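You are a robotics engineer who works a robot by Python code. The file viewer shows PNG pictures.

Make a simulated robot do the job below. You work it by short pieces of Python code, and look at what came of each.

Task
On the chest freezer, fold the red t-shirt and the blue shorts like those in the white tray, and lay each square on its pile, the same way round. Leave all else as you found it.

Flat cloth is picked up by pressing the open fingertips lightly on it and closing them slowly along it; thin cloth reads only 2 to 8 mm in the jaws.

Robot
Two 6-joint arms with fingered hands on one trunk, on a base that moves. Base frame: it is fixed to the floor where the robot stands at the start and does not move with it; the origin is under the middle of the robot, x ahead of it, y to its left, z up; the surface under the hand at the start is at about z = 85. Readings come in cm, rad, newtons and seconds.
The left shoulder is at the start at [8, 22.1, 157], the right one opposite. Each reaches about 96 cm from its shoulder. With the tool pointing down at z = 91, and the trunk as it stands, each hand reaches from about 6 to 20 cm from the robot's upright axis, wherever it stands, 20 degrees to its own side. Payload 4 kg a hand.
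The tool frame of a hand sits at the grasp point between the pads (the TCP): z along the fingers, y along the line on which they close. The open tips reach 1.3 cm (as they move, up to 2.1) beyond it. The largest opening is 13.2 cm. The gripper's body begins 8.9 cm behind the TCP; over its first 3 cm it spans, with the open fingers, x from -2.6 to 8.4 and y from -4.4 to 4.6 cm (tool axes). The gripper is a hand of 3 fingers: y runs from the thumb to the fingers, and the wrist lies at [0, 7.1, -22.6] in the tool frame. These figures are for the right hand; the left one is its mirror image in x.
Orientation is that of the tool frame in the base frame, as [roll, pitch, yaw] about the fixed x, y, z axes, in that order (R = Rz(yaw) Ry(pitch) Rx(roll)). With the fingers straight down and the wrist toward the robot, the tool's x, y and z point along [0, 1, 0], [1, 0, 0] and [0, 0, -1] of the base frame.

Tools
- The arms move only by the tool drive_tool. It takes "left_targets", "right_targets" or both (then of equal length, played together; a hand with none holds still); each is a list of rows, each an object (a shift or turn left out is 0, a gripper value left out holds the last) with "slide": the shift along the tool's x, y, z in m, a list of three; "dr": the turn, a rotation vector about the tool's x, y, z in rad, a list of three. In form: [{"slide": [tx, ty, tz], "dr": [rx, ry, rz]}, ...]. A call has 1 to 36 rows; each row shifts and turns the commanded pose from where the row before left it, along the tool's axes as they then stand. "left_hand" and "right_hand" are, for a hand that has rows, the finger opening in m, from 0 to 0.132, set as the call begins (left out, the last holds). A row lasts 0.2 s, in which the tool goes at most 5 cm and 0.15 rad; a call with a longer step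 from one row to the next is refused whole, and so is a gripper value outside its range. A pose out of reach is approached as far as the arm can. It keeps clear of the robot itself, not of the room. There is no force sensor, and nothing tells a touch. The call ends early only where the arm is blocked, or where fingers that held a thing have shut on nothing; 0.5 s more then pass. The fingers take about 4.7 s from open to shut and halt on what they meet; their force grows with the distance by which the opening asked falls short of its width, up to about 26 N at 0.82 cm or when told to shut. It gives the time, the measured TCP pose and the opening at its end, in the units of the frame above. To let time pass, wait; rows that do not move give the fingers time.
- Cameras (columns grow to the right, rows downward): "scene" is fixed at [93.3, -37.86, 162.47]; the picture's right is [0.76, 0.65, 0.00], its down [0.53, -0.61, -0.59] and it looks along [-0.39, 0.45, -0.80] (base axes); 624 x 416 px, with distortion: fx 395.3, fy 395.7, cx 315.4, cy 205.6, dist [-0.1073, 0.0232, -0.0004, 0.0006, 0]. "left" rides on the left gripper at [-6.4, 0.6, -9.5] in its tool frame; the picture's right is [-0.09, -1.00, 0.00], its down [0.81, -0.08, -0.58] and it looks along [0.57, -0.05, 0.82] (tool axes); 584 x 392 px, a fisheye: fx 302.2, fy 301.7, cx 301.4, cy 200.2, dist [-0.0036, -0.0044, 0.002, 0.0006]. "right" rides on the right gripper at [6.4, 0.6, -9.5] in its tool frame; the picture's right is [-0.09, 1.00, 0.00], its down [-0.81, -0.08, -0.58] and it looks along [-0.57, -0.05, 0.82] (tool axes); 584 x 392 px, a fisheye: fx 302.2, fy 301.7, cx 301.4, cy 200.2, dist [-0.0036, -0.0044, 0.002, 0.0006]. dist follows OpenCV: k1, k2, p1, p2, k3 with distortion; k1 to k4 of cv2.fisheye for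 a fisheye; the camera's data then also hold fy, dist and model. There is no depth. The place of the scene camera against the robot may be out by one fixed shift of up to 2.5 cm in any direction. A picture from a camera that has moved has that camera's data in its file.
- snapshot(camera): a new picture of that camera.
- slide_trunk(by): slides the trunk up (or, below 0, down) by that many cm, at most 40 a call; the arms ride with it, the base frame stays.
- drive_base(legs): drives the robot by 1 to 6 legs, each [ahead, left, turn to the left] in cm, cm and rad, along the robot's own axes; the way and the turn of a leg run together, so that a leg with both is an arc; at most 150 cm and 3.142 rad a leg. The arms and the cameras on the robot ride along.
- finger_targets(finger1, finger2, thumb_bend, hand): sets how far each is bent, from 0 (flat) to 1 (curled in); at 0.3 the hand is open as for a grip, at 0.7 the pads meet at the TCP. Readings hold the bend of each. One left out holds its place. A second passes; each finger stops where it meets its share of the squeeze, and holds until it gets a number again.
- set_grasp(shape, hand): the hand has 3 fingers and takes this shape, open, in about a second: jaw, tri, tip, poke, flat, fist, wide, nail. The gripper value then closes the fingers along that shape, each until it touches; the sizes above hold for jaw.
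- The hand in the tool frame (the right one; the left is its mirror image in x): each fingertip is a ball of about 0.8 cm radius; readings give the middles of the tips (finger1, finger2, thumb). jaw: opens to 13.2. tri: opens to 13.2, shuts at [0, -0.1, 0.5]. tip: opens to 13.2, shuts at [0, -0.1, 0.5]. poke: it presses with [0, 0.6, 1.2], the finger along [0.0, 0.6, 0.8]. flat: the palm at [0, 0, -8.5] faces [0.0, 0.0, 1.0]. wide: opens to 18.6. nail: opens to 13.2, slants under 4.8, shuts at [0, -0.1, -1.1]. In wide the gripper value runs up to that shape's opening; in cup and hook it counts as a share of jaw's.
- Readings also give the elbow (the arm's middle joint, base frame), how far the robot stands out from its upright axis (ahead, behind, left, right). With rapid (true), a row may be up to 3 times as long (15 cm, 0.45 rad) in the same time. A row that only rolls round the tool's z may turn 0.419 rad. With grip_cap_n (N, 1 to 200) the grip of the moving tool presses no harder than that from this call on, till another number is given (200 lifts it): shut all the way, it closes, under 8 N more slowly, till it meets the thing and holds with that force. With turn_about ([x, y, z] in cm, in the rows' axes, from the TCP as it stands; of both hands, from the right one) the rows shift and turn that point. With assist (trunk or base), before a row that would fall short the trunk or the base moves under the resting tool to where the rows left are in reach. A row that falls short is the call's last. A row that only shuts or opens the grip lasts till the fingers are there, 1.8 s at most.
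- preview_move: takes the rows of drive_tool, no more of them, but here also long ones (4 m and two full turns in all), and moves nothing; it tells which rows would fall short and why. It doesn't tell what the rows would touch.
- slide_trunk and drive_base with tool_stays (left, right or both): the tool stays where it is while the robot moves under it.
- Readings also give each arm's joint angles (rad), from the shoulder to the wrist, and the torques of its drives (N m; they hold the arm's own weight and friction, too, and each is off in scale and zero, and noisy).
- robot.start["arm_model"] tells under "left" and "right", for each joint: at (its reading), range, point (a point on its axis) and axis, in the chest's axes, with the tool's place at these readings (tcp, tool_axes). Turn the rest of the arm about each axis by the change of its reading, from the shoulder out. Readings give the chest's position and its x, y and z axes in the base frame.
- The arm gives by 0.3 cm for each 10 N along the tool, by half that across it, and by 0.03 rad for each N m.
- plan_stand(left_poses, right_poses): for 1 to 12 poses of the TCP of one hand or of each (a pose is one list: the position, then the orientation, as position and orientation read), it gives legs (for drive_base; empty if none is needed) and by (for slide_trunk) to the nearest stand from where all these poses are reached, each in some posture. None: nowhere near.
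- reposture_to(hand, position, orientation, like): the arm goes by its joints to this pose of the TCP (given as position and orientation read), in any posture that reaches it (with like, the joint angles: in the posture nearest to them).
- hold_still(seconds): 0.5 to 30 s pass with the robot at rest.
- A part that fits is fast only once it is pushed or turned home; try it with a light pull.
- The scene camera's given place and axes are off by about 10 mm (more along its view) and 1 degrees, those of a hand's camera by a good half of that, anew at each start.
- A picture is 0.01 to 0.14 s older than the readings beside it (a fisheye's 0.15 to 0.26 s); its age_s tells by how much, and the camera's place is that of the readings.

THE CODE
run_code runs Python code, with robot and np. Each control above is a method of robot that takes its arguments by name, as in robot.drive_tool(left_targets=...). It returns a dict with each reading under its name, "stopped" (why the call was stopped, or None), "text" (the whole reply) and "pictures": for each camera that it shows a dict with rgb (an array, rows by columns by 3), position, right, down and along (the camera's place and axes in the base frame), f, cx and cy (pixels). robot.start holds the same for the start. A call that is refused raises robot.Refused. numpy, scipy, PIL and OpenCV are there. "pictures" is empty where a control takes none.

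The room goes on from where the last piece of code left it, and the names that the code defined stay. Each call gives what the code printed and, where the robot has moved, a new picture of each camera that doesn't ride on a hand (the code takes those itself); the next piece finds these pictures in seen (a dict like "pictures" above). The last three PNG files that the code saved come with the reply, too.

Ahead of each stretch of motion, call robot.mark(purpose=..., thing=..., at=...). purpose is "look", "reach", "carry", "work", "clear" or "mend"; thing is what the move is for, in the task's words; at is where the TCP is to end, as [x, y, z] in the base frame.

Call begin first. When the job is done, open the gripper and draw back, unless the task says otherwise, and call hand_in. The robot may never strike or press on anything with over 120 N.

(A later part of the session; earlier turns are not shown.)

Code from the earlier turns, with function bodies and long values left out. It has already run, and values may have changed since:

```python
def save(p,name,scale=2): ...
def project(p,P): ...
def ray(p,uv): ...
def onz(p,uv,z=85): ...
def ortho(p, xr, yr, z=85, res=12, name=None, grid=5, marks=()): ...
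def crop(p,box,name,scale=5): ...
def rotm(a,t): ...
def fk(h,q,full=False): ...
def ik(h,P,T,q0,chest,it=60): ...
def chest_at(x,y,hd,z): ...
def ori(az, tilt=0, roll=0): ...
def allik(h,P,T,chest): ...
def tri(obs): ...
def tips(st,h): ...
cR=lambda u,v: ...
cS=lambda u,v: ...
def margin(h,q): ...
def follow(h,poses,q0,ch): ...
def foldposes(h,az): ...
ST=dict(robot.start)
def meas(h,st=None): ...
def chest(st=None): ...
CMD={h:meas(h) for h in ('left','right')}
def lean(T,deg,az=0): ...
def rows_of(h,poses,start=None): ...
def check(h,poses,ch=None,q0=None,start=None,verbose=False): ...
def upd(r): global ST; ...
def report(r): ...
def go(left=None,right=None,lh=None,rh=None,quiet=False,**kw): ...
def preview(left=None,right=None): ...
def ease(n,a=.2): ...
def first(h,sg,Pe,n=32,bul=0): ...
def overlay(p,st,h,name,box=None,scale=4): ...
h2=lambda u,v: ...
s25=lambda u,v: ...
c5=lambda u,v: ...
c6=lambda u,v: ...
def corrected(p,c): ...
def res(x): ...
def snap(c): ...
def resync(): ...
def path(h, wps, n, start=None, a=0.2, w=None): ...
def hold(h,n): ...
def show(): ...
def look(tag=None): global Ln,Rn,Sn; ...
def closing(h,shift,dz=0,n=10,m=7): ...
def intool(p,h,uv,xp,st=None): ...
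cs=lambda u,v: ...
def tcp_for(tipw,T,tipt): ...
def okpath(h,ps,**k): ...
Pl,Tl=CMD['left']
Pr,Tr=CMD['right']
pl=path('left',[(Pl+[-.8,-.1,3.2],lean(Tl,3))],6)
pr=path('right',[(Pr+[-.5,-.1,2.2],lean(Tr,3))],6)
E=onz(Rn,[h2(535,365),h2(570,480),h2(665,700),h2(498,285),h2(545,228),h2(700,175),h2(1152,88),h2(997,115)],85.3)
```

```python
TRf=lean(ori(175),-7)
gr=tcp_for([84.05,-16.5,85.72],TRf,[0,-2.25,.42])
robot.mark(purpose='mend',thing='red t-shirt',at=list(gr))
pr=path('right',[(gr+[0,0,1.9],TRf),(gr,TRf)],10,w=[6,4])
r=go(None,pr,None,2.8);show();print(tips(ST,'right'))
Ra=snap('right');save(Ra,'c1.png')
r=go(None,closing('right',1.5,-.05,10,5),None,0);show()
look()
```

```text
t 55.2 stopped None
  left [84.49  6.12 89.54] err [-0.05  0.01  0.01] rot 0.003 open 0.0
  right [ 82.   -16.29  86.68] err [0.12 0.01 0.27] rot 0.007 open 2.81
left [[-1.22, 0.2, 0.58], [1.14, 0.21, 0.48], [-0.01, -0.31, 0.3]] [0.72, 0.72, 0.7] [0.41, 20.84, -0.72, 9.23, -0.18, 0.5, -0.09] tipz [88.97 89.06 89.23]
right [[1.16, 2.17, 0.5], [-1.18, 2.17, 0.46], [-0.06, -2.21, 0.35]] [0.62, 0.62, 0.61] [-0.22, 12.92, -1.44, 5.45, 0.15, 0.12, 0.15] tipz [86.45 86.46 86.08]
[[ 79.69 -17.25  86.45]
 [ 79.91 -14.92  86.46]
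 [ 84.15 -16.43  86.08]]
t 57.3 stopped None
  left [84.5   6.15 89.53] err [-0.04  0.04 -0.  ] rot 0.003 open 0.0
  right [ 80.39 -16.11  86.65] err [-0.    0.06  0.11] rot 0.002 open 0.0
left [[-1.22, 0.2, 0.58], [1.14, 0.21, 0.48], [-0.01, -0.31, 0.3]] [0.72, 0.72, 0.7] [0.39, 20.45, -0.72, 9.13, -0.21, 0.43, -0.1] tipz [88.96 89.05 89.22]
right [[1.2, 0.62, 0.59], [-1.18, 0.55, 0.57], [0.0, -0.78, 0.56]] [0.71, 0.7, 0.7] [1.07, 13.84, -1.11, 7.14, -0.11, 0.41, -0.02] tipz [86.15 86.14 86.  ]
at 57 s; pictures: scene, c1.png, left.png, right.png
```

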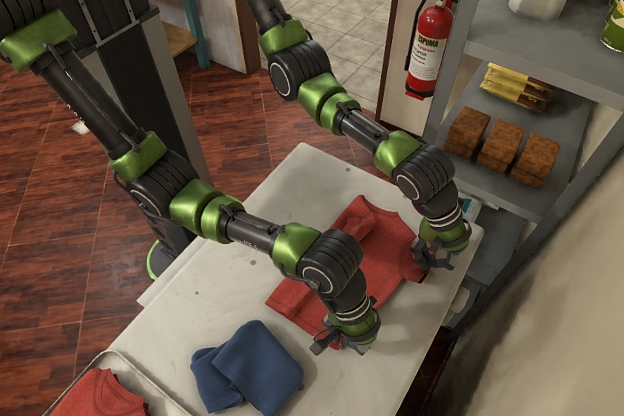

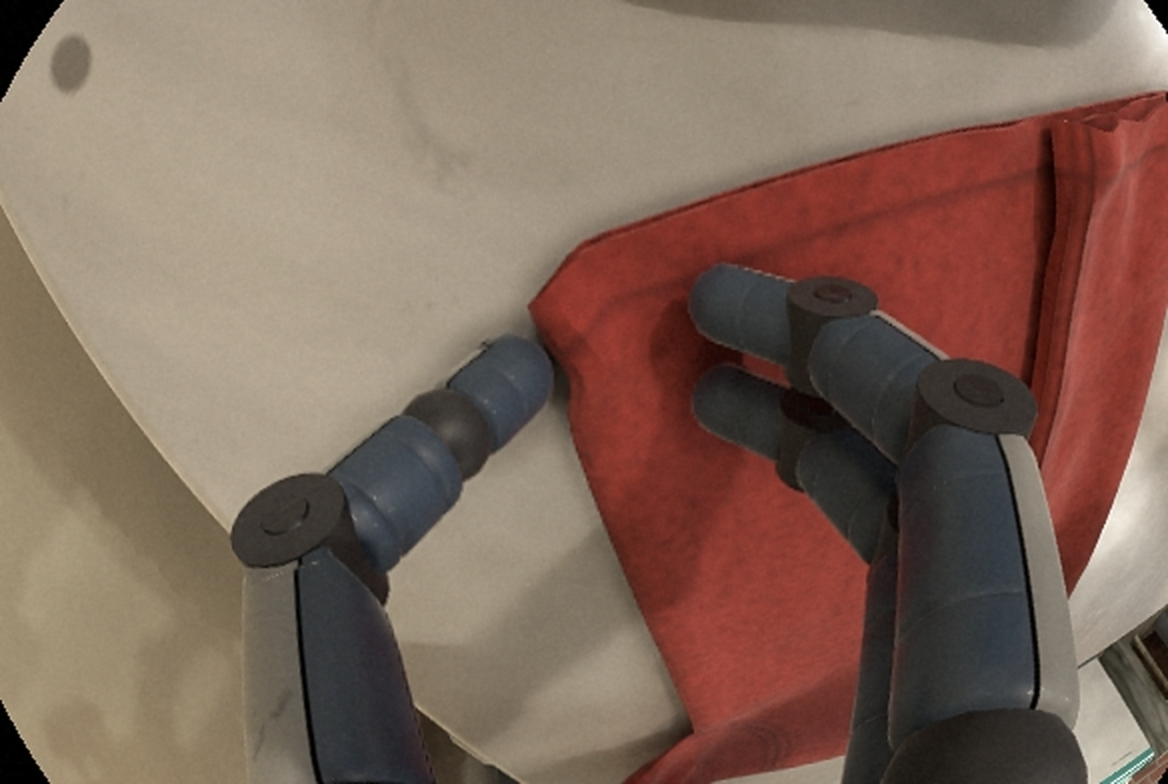

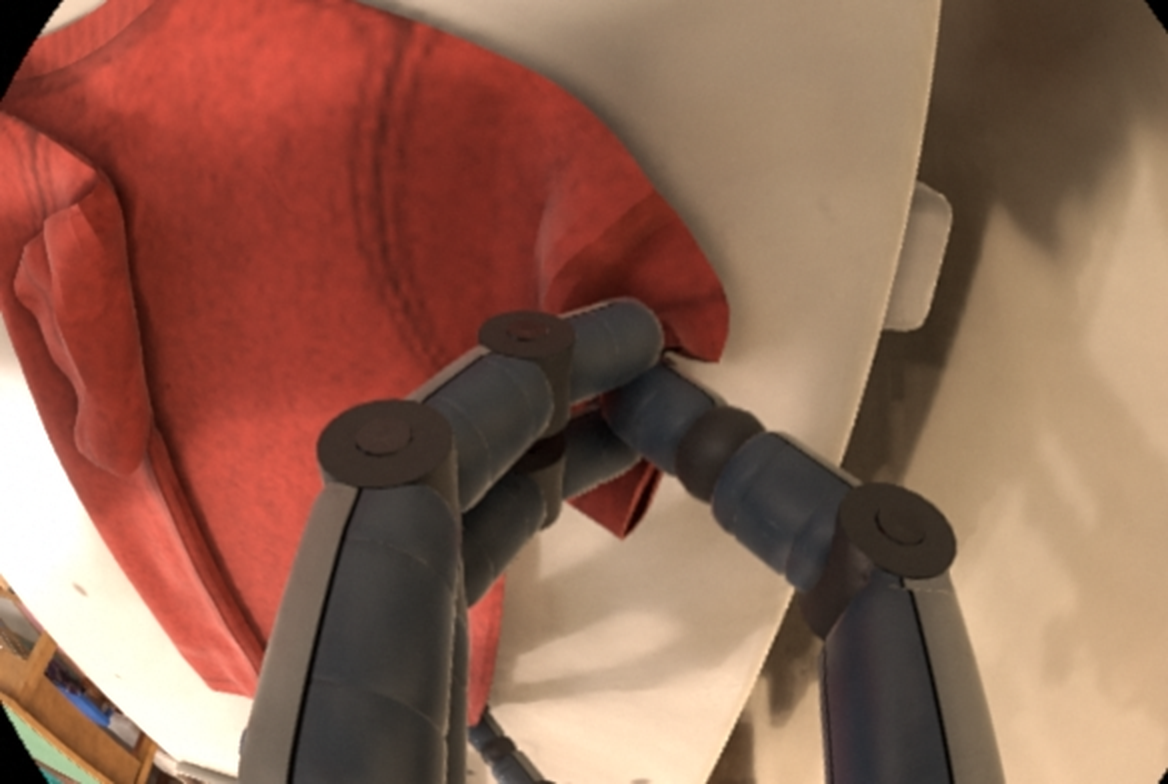

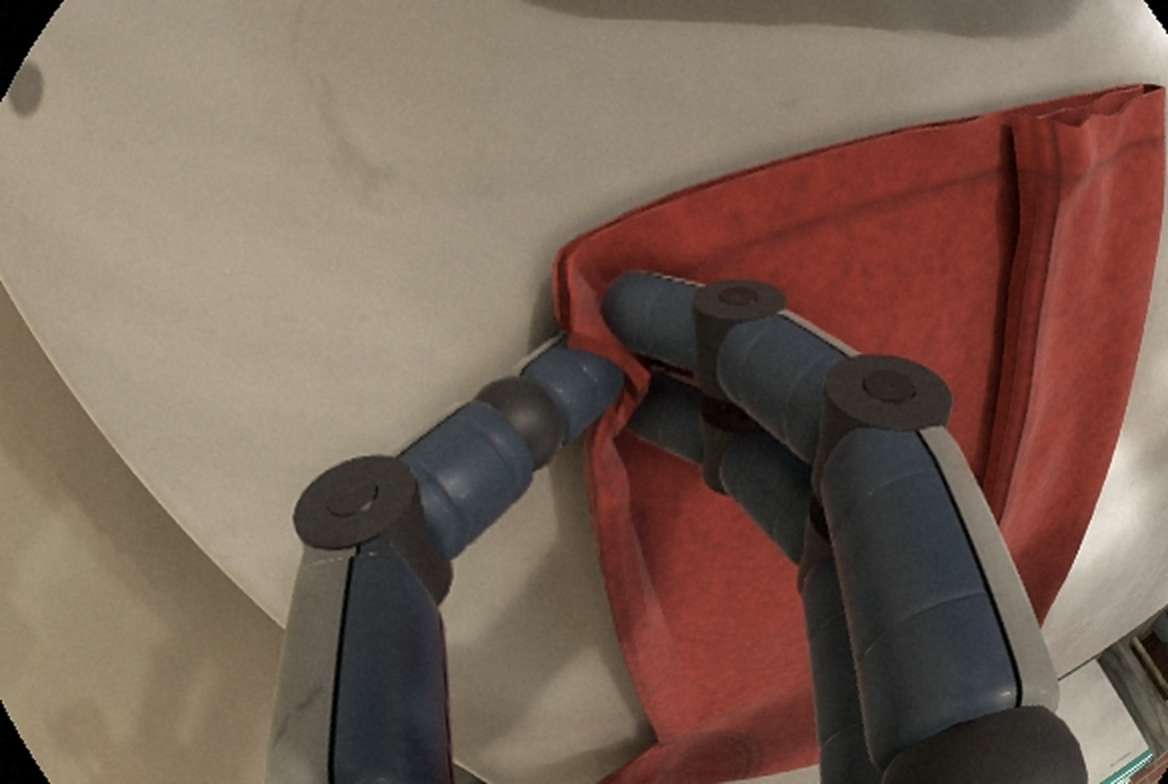

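```python
def lf(h,deg): return lean(ori(-176 if h=='left' else 175),deg)
pl=path('left',[([81.3,5.8,93.0],lf('left',5)),([75.5,5.1,94.6],lf('left',15)),([69.5,4.5,92.8],lf('left',26)),([66.3,4.1,89.3],lf('left',35))],20)
pr=path('right',[([79.8,-16.2,87.9],lf('right',3)),([78.2,-16.3,88.8],lf('right',14)),([76.4,-16.5,88.4],lf('right',26)),([75.4,-16.6,87.6],lf('right',37))],20,w=[4.7,6,6.3,4.7])
robot.mark(purpose='work',thing='red t-shirt',at=[75.4,-16.6,87.6])
if okpath('left',pl) and okpath('right',pr):
    r=go(pl,pr);show()
look();ortho(Sn,(50,95),(-28,24),85.5,20,'o1.png')
```

```text
left n 20 maxerr 0.000 margin 0.17 j7 row3 step 1.4cm 0.045rad dq 0.10 qend [-0.57 -0.1   0.    1.88 -0.8  -0.67 -2.28]
right n 20 maxerr 0.000 margin 0.14 j7 row0 step 0.5cm 0.055rad dq 0.08 qend [-0.15 -0.07  0.    1.79 -0.74 -0.5  -2.34]
t 62.0 stopped None
  left [66.26  4.14 89.29] err [-0.04  0.04 -0.01] rot 0.004 open 0.0
  right [ 75.39 -16.53  87.67] err [-0.01  0.07  0.07] rot 0.003 open 0.0
left [[-1.22, 0.2, 0.58], [1.14, 0.21, 0.48], [-0.01, -0.31, 0.3]] [0.72, 0.72, 0.7] [-0.2, 6.62, -0.43, 9.42, -0.56, 0.66, -0.06] tipz [88.65 88.82 89.22]
right [[1.2, 0.62, 0.59], [-1.25, 0.5, 0.56], [-0.02, -0.84, 0.42]] [0.71, 0.71, 0.7] [0.24, 4.71, -1.26, 7.71, -0.36, 0.77, 0.11] tipz [86.76 86.99 87.84]
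at 62 s; pictures: scene, left.png, right.png, o1.png
```

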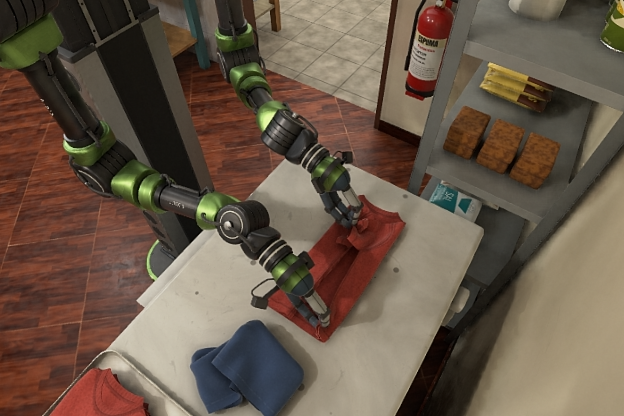

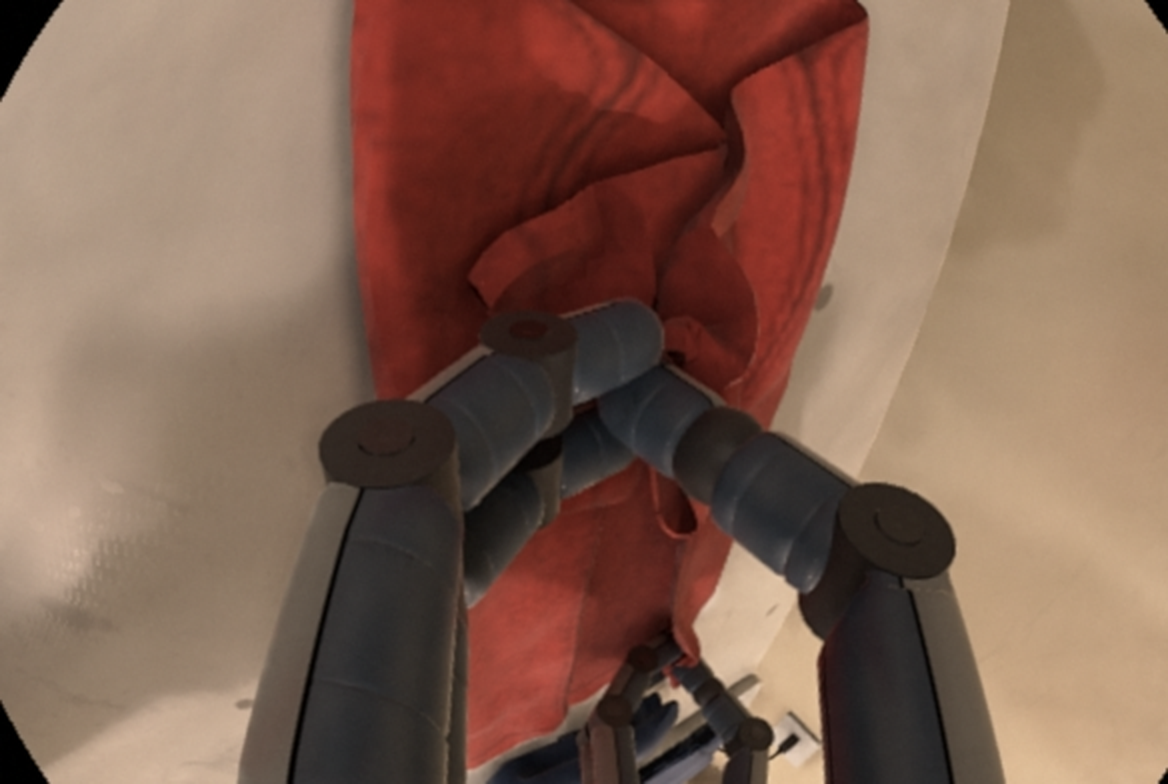

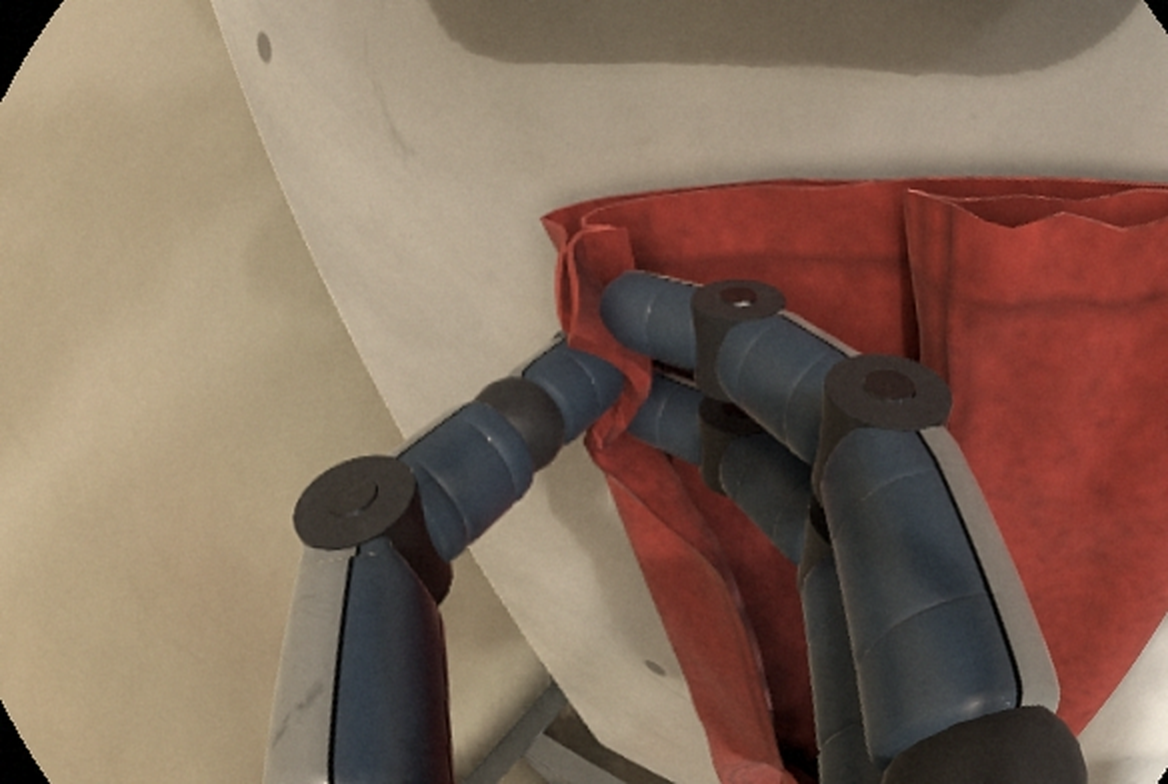

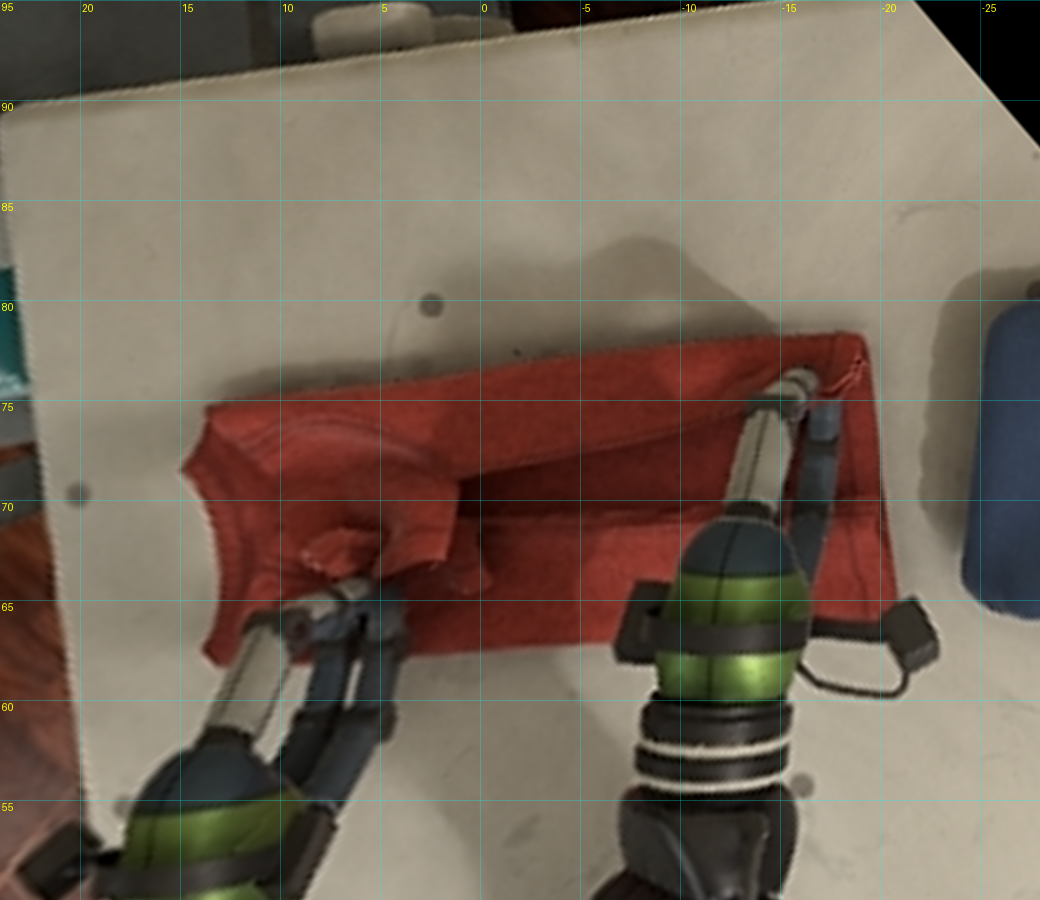

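```python
pl=path('left',[([65.7,4.1,88.9],lf('left',42))],5)
pr=path('right',[([74.5,-16.7,87.65],lf('right',45))],5)
robot.mark(purpose='work',thing='red t-shirt',at=[74.5,-16.7,87.65])
if okpath('left',pl) and okpath('right',pr):
    r=go(pl,pr,quiet=True)
    def rel(h,n=6,k=1.3,extra=(0,0,0)):
        P,T=CMD[h]; return [(P-T[:,1]*k*min(1,(i+1)/4)+np.array(extra)*(i+1)/n,T) for i in range(n)]
    robot.mark(purpose='clear',thing='red t-shirt',at=[71,-17,91])
    a=rel('left',extra=(-.8,0,0));b=rel('right',extra=(-.8,0,.1))
    a+=path('left',[(a[-1][0]+[-2.2,-.2,1.0],a[-1][1]),(a[-1][0]+[-3,0,3.5],lf('left',35))],8,start=a[-1])
    b+=path('right',[(b[-1][0]+[-2.4,-.2,.6],b[-1][1]),(b[-1][0]+[-3.3,-.3,3],lf('right',38))],8,start=b[-1])
    if okpath('left',a) and okpath('right',b): r=go(a,b,2.4,2.4);show()
look();ortho(Sn,(50,95),(-28,24),85.5,20,'o1.png')
```

```text
left n 5 maxerr 0.000 margin 0.44 j4 row0 step 0.2cm 0.031rad dq 0.08 qend [-0.59 -0.15  0.    1.85 -1.09 -0.57 -2.  ]
right n 5 maxerr 0.000 margin 0.53 j4 row0 step 0.2cm 0.035rad dq 0.12 qend [-0.17 -0.14  0.    1.77 -1.17 -0.38 -1.91]
left n 14 maxerr 0.000 margin 0.26 j4 row13 step 0.8cm 0.037rad dq 0.10 qend [-0.61 -0.16  0.    2.06 -0.75 -0.78 -2.36]
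right n 14 maxerr 0.000 margin 0.32 j4 row13 step 0.8cm 0.038rad dq 0.15 qend [-0.17 -0.18  0.    1.99 -0.67 -0.58 -2.42]
t 67.3 stopped None
  left [62.78  4.26 93.25] err [-0.08  0.07 -0.02] rot 0.004 open 2.5
  right [ 71.23 -17.01  91.69] err [-0.09  0.1   0.02] rot 0.002 open 2.6
left [[-1.16, 2.03, 0.55], [1.25, 1.99, 0.5], [-0.04, -2.06, 0.37]] [0.63, 0.63, 0.62] [0.12, 6.42, -0.71, 9.54, -0.45, 0.53, -0.12] tipz [91.59 91.75 94.13]
right [[1.24, 1.97, 0.51], [-1.17, 2.12, 0.55], [-0.01, -2.13, 0.41]] [0.63, 0.63, 0.62] [1.16, 4.58, -0.83, 9.08, -0.35, 0.76, 0.01] tipz [90.02 90.02 92.67]
at 67 s; pictures: scene, left.png, right.png, o1.png
```

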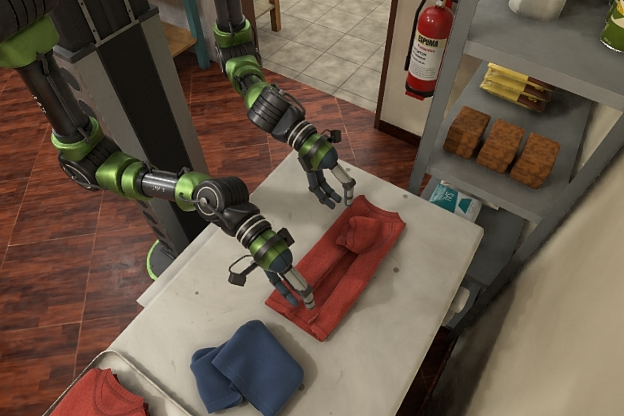

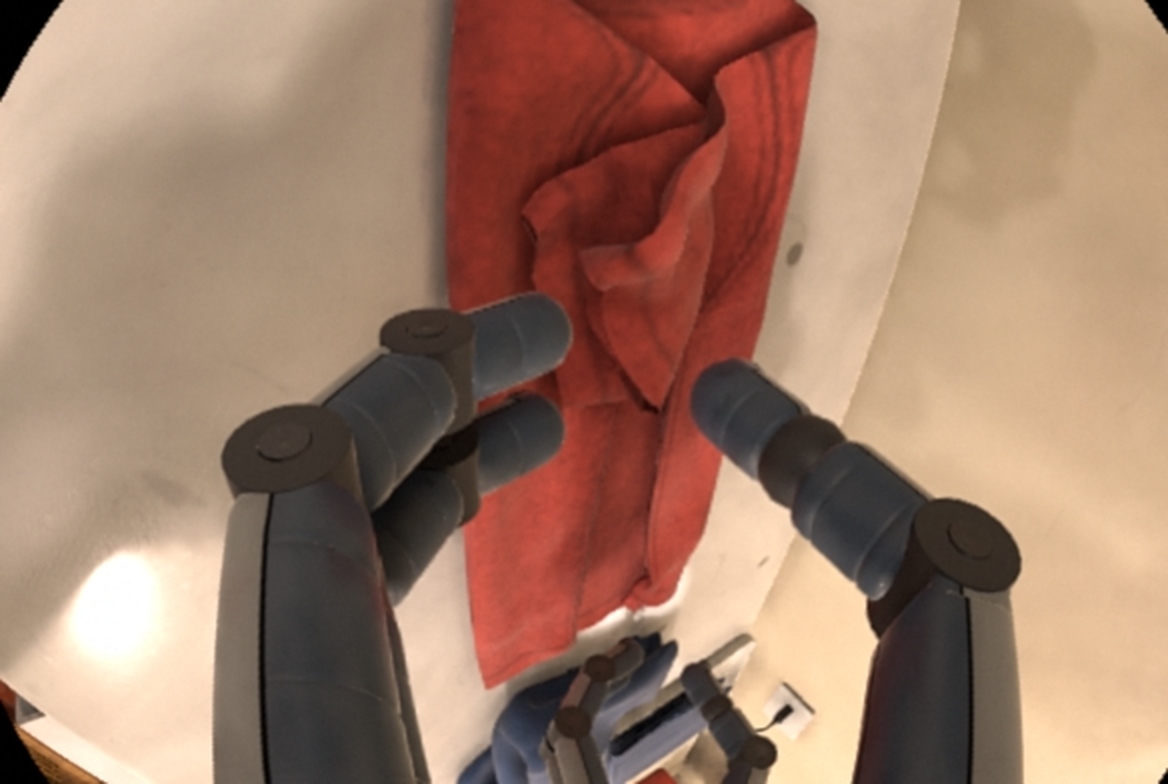

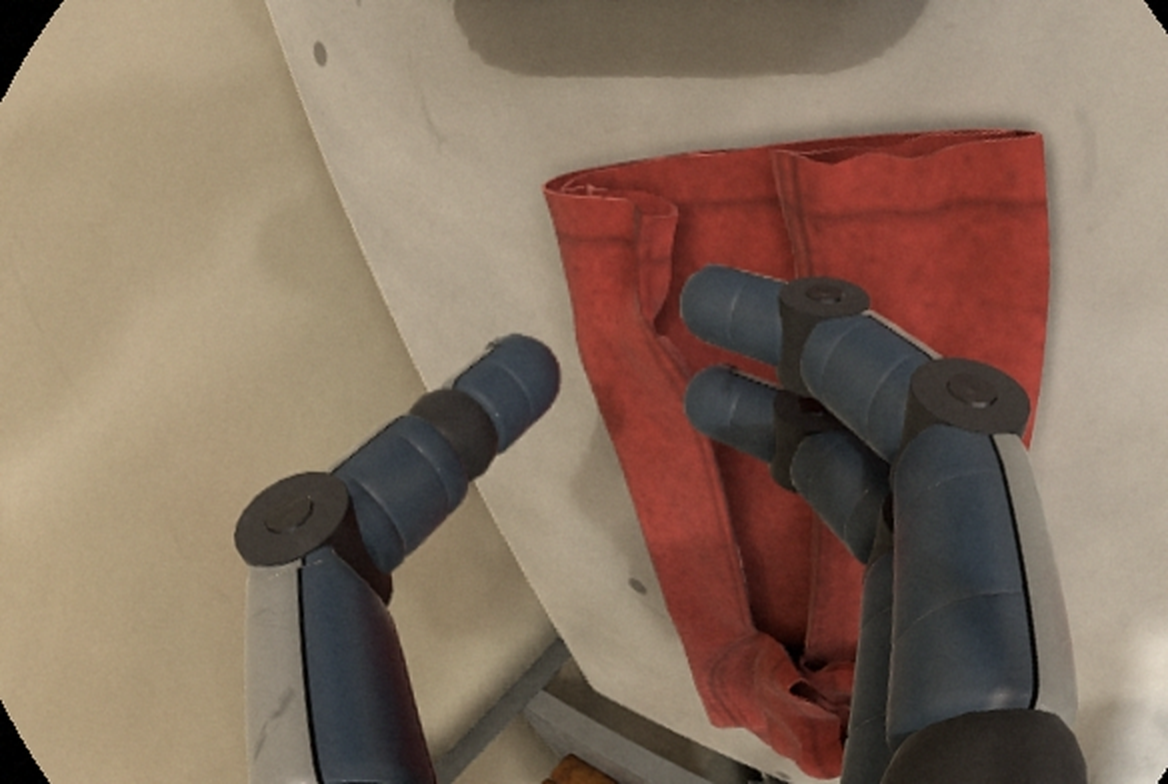

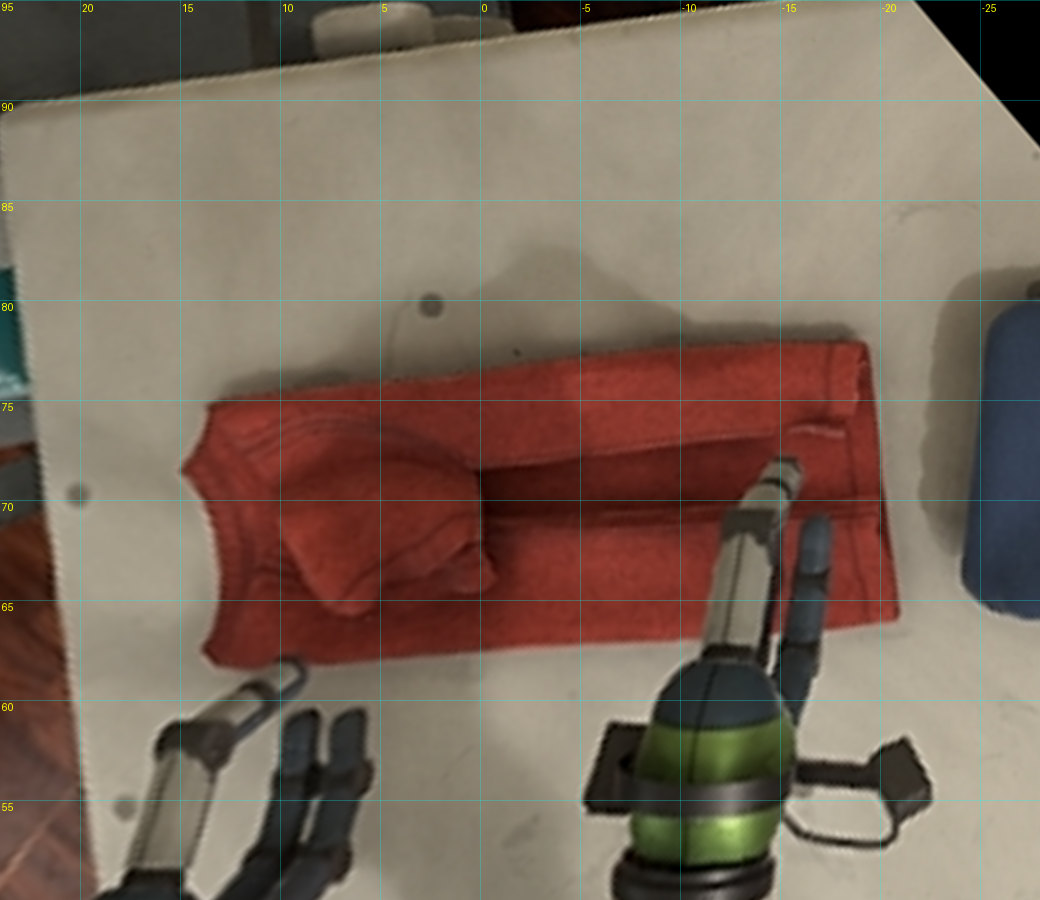

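```python
crop(Sn,(315,185,415,285),'c1.png',10);crop(Ln,(220,0,420,230),'c2.png',5);crop(Rn,(330,290,450,392),'c3.png',9)
```

```text
at 67 s; pictures: c1.png, c2.png, c3.png
```

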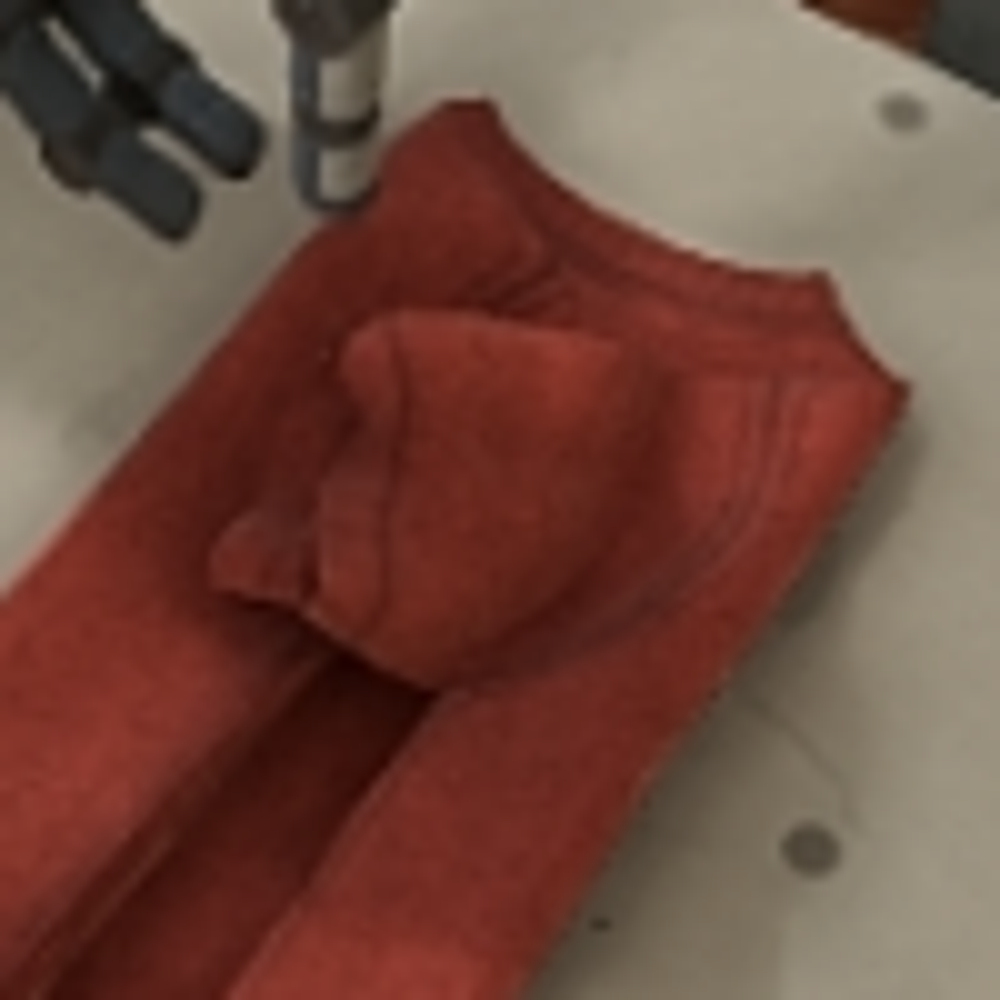

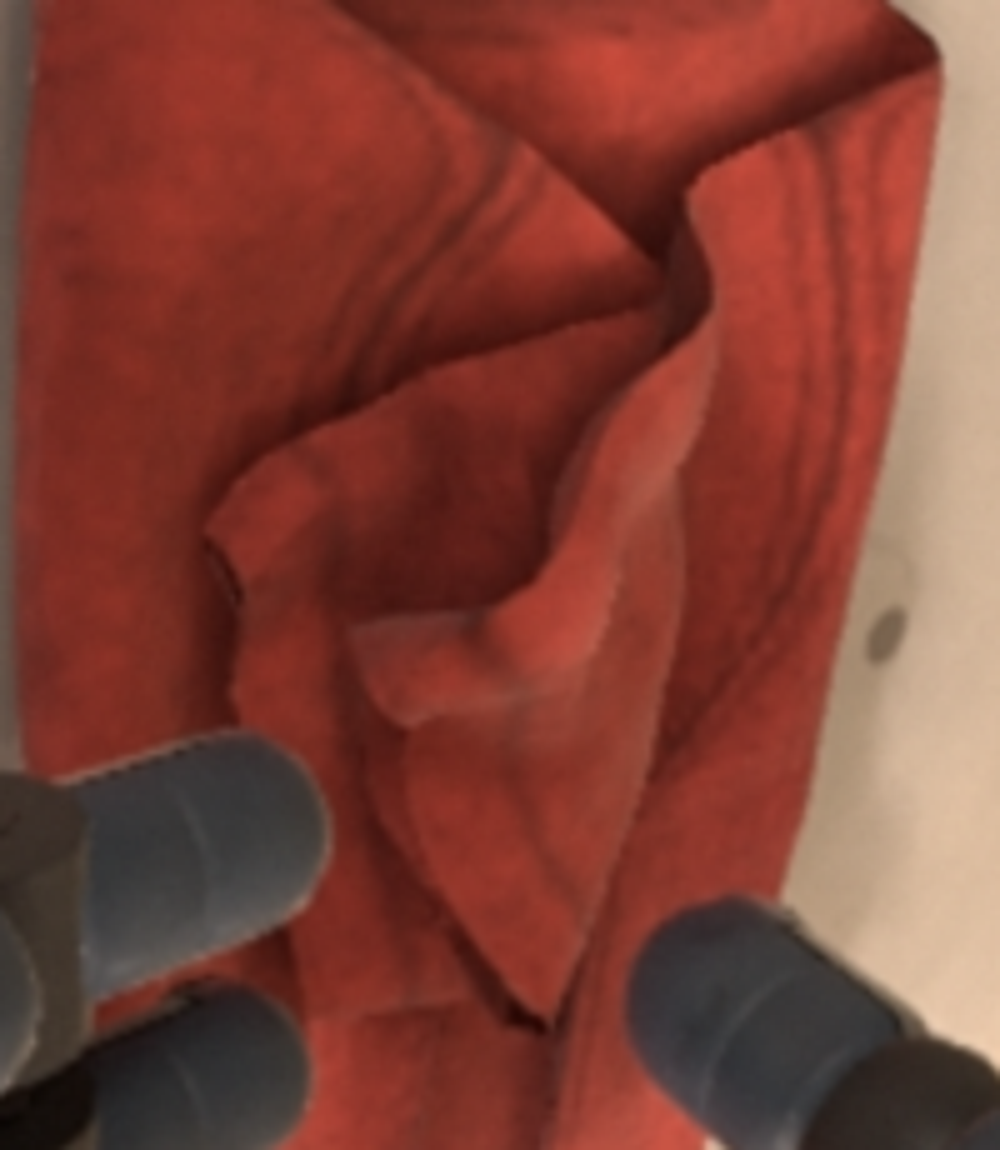

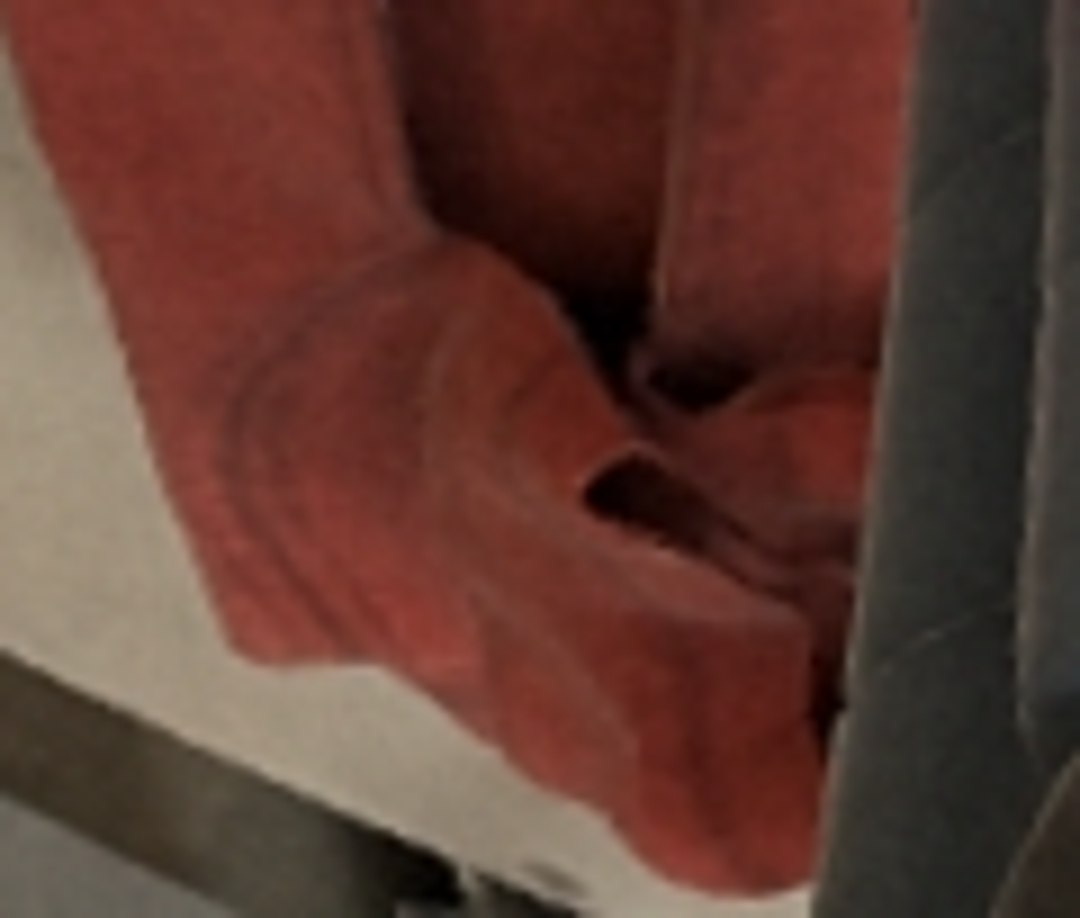

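```python
a1=lambda u,v:np.array([315+(u+.5)/10-.5,185+(v+.5)/10-.5]);a2=lambda u,v:np.array([220+(u+.5)/5-.5,(v+.5)/5-.5]);a3=lambda u,v:np.array([330+(u+.5)/9-.5,290+(v+.5)/9-.5])
print('tip',tri([(Sn,a1(342,362)),(Ln,a2(348,628))]))
print('top stitch',tri([(Sn,a1(395,315)),(Ln,a2(490,612))]))
print('top bend',tri([(Sn,a1(630,342)),(Ln,a2(712,320))]))
print('cuff low corner',tri([(Sn,a1(315,610)),(Ln,a2(548,1025)),(Rn,a3(632,445))]))
print('armpit',tri([(Sn,a1(440,692)),(Rn,a3(445,232))]))
print('shoulder',tri([(Sn,a1(912,385)),(Ln,a2(940,62))]))
print(ST['clock'],CMD['left'][0],CMD['right'][0],ST['robot x, y, heading'],chest()[0])
print(onz(Rn,[h2(543,187),h2(1042,133),h2(773,150),h2(676,212),h2(700,150)],85.5))
```

```text
tip (array([65.33,  4.71, 87.42]), [0.7, 2.8])
top stitch (array([65.99,  5.51, 88.99]), [0.4, 1.9])
top bend (array([69.83,  8.82, 87.77]), [0.7, 2.6])
cuff low corner (array([68.92, -1.08, 88.27]), [0.7, 4.6, 4.5])
armpit (array([71.6 ,  0.04, 86.17]), [0.3, 0.6])
shoulder (array([74.94, 13.03, 86.31]), [0.4, 1.0])
67.3 [62.86  4.19 93.27] [ 71.32 -17.11  91.67] [11.47, -4.54, 0.13] [ 11.64  -4.71 137.98]
[[ 78.74 -18.89  85.5 ]
 [ 64.05 -20.91  85.5 ]
 [ 70.52 -19.98  85.5 ]
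 [ 73.71 -18.13  85.5 ]
 [ 72.62 -19.96  85.5 ]]
at 67 s; pictures: none, as the robot has not moved
```

```python
Tp=lean(ori(-174),50,6)
A=tcp_for([69.6,4.6,86.6],Tp,[0,2.0,.52]);print(A)
pl=path('left',[(A+[-.6,0,4.2],Tp),(A+[0,0,2.2],Tp),(A,Tp)],14,w=[6,2,3.2])
pr=path('right',[([65,-20,94],lean(ori(175),25)),([55,-26,95],lean(ori(172),8))],14)
robot.mark(purpose='work',thing='red t-shirt',at=list(A))
if okpath('left',pl) and okpath('right',pr):
    r=go(pl,pr);show()
look()
cp,cRm=chest()
for dz in (0,5,10):
  for az in (-86,-95,-105):
    ps=[([70,-18.3,86.5],ori(az)),([68.3,-3,99],lean(ori(az),15,-84)),([67,9.7,89],lean(ori(az),38,-84))]
    o=follow('left',ps,[-.8,.5,0,1.2,-.8,-1.7,-1.6],(cp+[0,0,dz],cRm))
    print(dz,az,[(round(e,3),round(float(margin('left',q)[0]),2),margin('left',q)[1]+1) for q,e in o],o[0][0])
```

```text
[70.48  4.69 88.47]
left n 14 maxerr 0.000 margin 0.27 j4 row0 step 1.4cm 0.045rad dq 0.13 qend [-0.58 -0.05  0.    1.65 -1.52 -0.56 -1.62]
right n 14 maxerr 0.000 margin -0.14 j4 row13 step 1.7cm 0.053rad dq 0.08 qend [ 0.1  -0.31  0.    2.45 -0.12 -1.31 -2.98]
t 70.6 stopped None
  left [70.47  4.76 88.6 ] err [-0.01  0.07  0.13] rot 0.003 open 2.39
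  right [ 54.92 -25.88  95.02] err [-0.08  0.12  0.02] rot 0.004 open 2.6
left [[-1.19, 1.93, 0.5], [1.24, 1.89, 0.5], [-0.04, -2.06, 0.37]] [0.64, 0.63, 0.62] [0.53, 6.2, -0.3, 7.63, -0.15, -0.05, -0.18] tipz [86.8  86.83 89.94]
right [[1.24, 1.97, 0.51], [-1.17, 2.12, 0.55], [-0.01, -2.13, 0.41]] [0.63, 0.63, 0.62] [-0.23, 0.7, -1.47, 7.64, -0.17, 0.57, 0.08] tipz [94.22 94.2  94.91]
0 -86 [(np.float64(0.112), 0.14, 6), (np.float64(0.268), 0.0, 6), (np.float64(0.0), 0.13, 6)] [-0.8   0.97  0.    0.43 -0.49 -1.87 -0.85]
0 -95 [(np.float64(0.086), 0.15, 4), (np.float64(0.16), 0.0, 6), (np.float64(0.0), 0.22, 6)] [-0.81  0.96  0.    0.43 -0.56 -1.79 -0.98]
0 -105 [(np.float64(0.055), 0.15, 4), (np.float64(0.041), 0.0, 6), (np.float64(0.0), 0.33, 6)] [-0.82  0.96  0.    0.43 -0.62 -1.7  -1.12]
5 -86 [(np.float64(0.178), 0.15, 4), (np.float64(0.125), 0.0, 6), (np.float64(0.0), 0.27, 6)] [-0.8   0.91  0.    0.43 -0.47 -1.82 -0.82]
5 -95 [(np.float64(0.154), 0.15, 4), (np.float64(0.024), 0.0, 6), (np.float64(0.0), 0.36, 6)] [-0.81  0.9   0.    0.43 -0.54 -1.74 -0.95]
5 -105 [(np.float64(0.123), 0.15, 4), (np.float64(0.0), 0.07, 6), (np.float64(0.0), 0.47, 6)] [-0.82  0.9   0.    0.43 -0.6  -1.64 -1.08]
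10 -86 [(np.float64(0.253), 0.15, 4), (np.float64(0.0), 0.02, 6), (np.float64(0.0), 0.42, 6)] [-0.8   0.85  0.    0.43 -0.46 -1.76 -0.79]
10 -95 [(np.float64(0.23), 0.15, 4), (np.float64(0.0), 0.09, 6), (np.float64(0.0), 0.51, 6)] [-0.81  0.84  0.    0.43 -0.52 -1.68 -0.91]
10 -105 [(np.float64(0.201), 0.15, 4), (np.float64(0.0), 0.19, 6), (np.float64(0.0), 0.61, 6)] [-0.82  0.84  0.    0.43 -0.58 -1.59 -1.05]
at 71 s; pictures: scene, left.png, right.png
```

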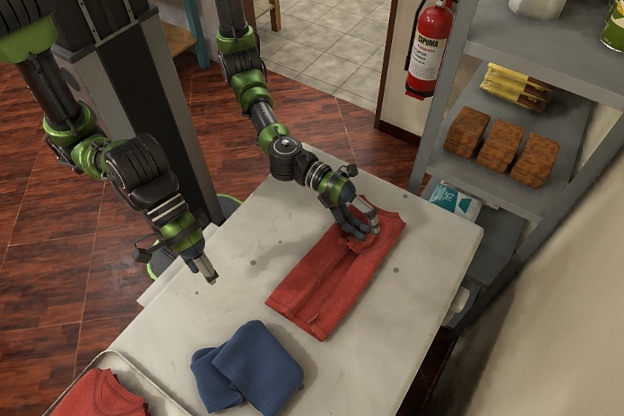

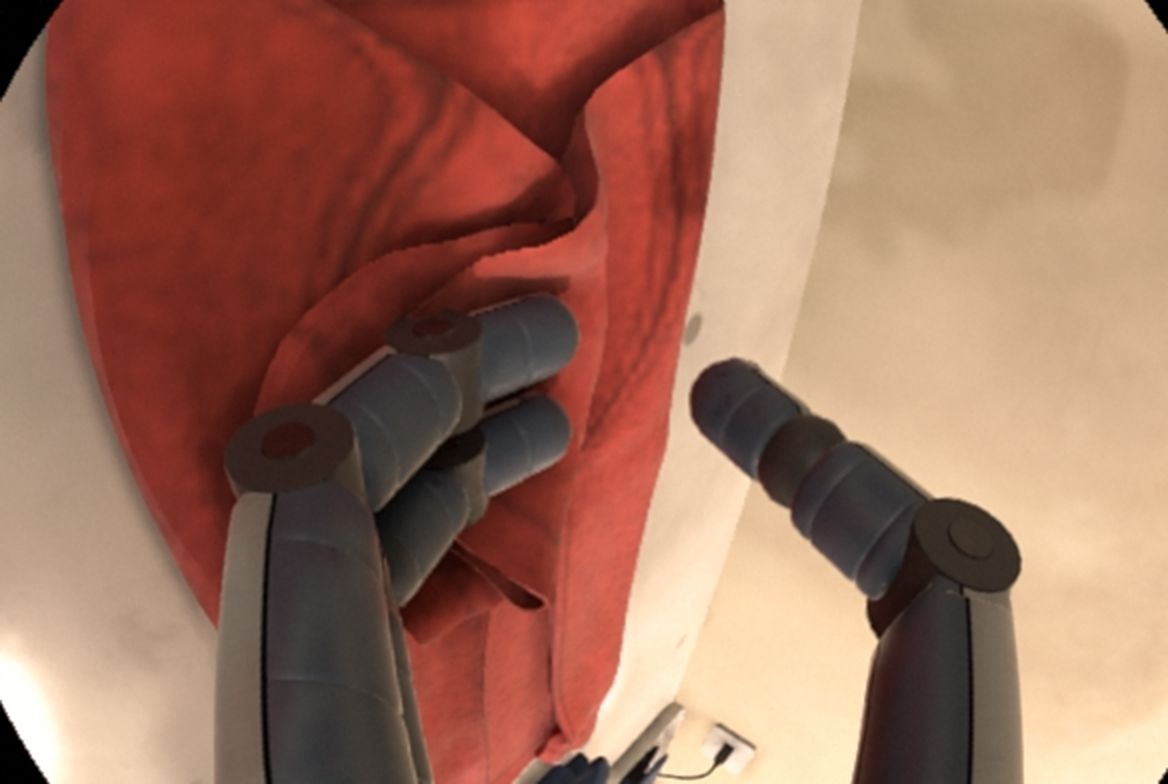

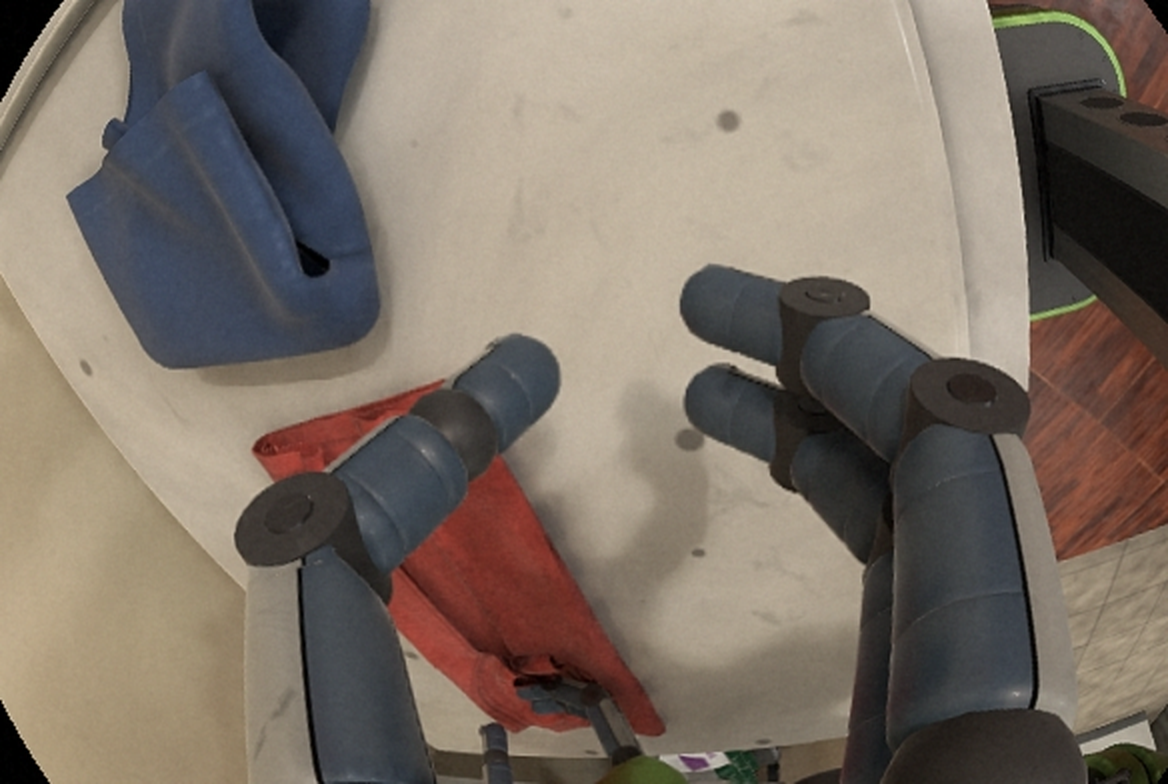

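```python
def shifted(dl,dz,da=0,dh=0):
    cp,cRm=chest(); hd=ST['robot x, y, heading'][2]
    return (cp+np.array([-np.sin(hd)*dl+np.cos(hd)*da,np.cos(hd)*dl+np.sin(hd)*da,dz]),rotm([0,0,1],dh)@cRm)
def fmt(h,o): return ' '.join(('%.2f/j%d'%(margin(h,q)[0],margin(h,q)[1]+1) if e<3e-3 else 'X%.2f'%e) for q,e in o)
for dl in (0,-10,-18,-25):
  for dz in (0,5):
    ch=shifted(dl,dz)
    for az in (-88,-100,-112):
        ps=[([70,-18.3,86.5],ori(az)),([69.5,-14,95],lean(ori(az),7,-84)),([68.3,-3,99],lean(ori(az),20,-84)),([67,9.7,89],lean(ori(az),38,-84))]
        print('L',dl,dz,az,fmt('left',follow('left',ps,[-.8,.5,0,1.2,-.8,-1.7,-1.6],ch)))
for dl in (0,8):
  for dz in (0,5):
    for az in (98,110):
        ps=[([70,-18.3,86.5],ori(az)),([69.5,-14,95],lean(ori(az),7,-84)),([68.3,-3,99],lean(ori(az),15,-84)),([67,9.7,89],lean(ori(az),30,-84))]
        print('R',dl,dz,az,fmt('right',follow('right',ps,[-.3,.5,0,1.2,-.8,-1.7,-1.6],shifted(dl,dz))))
```

```text
L 0 0 -88 X0.11 X0.07 X0.22 0.15/j6
L 0 0 -100 X0.07 0.03/j6 X0.08 0.27/j6
L 0 0 -112 X0.03 0.13/j6 0.05/j6 0.40/j6
L 0 5 -88 X0.17 0.07/j6 X0.08 0.29/j6
L 0 5 -100 X0.14 0.14/j6 0.05/j6 0.41/j6
L 0 5 -112 X0.10 0.24/j6 0.16/j6 0.54/j6
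L -10 0 -88 0.07/j6 X0.17 X0.23 0.16/j6
L -10 0 -100 0.15/j6 X0.03 X0.08 0.27/j6
L -10 0 -112 0.25/j6 0.09/j6 0.05/j6 0.39/j6
L -10 5 -88 0.24/j6 X0.03 X0.08 0.29/j6
L -10 5 -100 0.29/j6 0.08/j6 0.05/j6 0.41/j6
L -10 5 -112 0.37/j6 0.19/j6 0.17/j6 0.53/j6
L -18 0 -88 0.02/j6 X0.16 X0.20 0.18/j6
L -18 0 -100 0.13/j6 X0.02 X0.05 0.29/j6
L -18 0 -112 0.24/j6 0.10/j6 0.07/j6 0.40/j6
L -18 5 -88 0.14/j6 X0.03 X0.04 0.31/j6
L -18 5 -100 0.24/j6 0.09/j6 0.08/j6 0.43/j6
L -18 5 -112 0.35/j6 0.20/j6 0.20/j6 0.53/j6
L -25 0 -88 0.04/j6 X0.13 X0.15 0.21/j6
L -25 0 -100 0.15/j6 0.02/j6 X0.01 0.31/j6
L -25 0 -112 0.26/j6 0.13/j6 0.10/j6 0.41/j6
L -25 5 -88 0.15/j6 0.00/j6 0.00/j6 0.35/j6
L -25 5 -100 0.26/j6 0.12/j6 0.12/j6 0.45/j6
L -25 5 -112 0.37/j6 0.24/j6 0.23/j6 0.54/j6
R 0 0 98 0.13/j6 X0.09 X0.28 X0.10
R 0 0 110 0.25/j6 0.04/j6 X0.14 X0.08
R 0 5 98 0.23/j6 0.01/j6 X0.20 X0.16
R 0 5 110 0.35/j6 0.12/j6 X0.06 X0.14
R 8 0 98 0.23/j6 0.02/j6 X0.18 X0.12
R 8 0 110 0.35/j6 0.14/j6 X0.04 X0.01
R 8 5 98 0.33/j6 0.11/j6 X0.11 X0.07
R 8 5 110 0.46/j6 0.22/j6 0.03/j6 X0.01
at 71 s; pictures: none, as the robot has not moved
```

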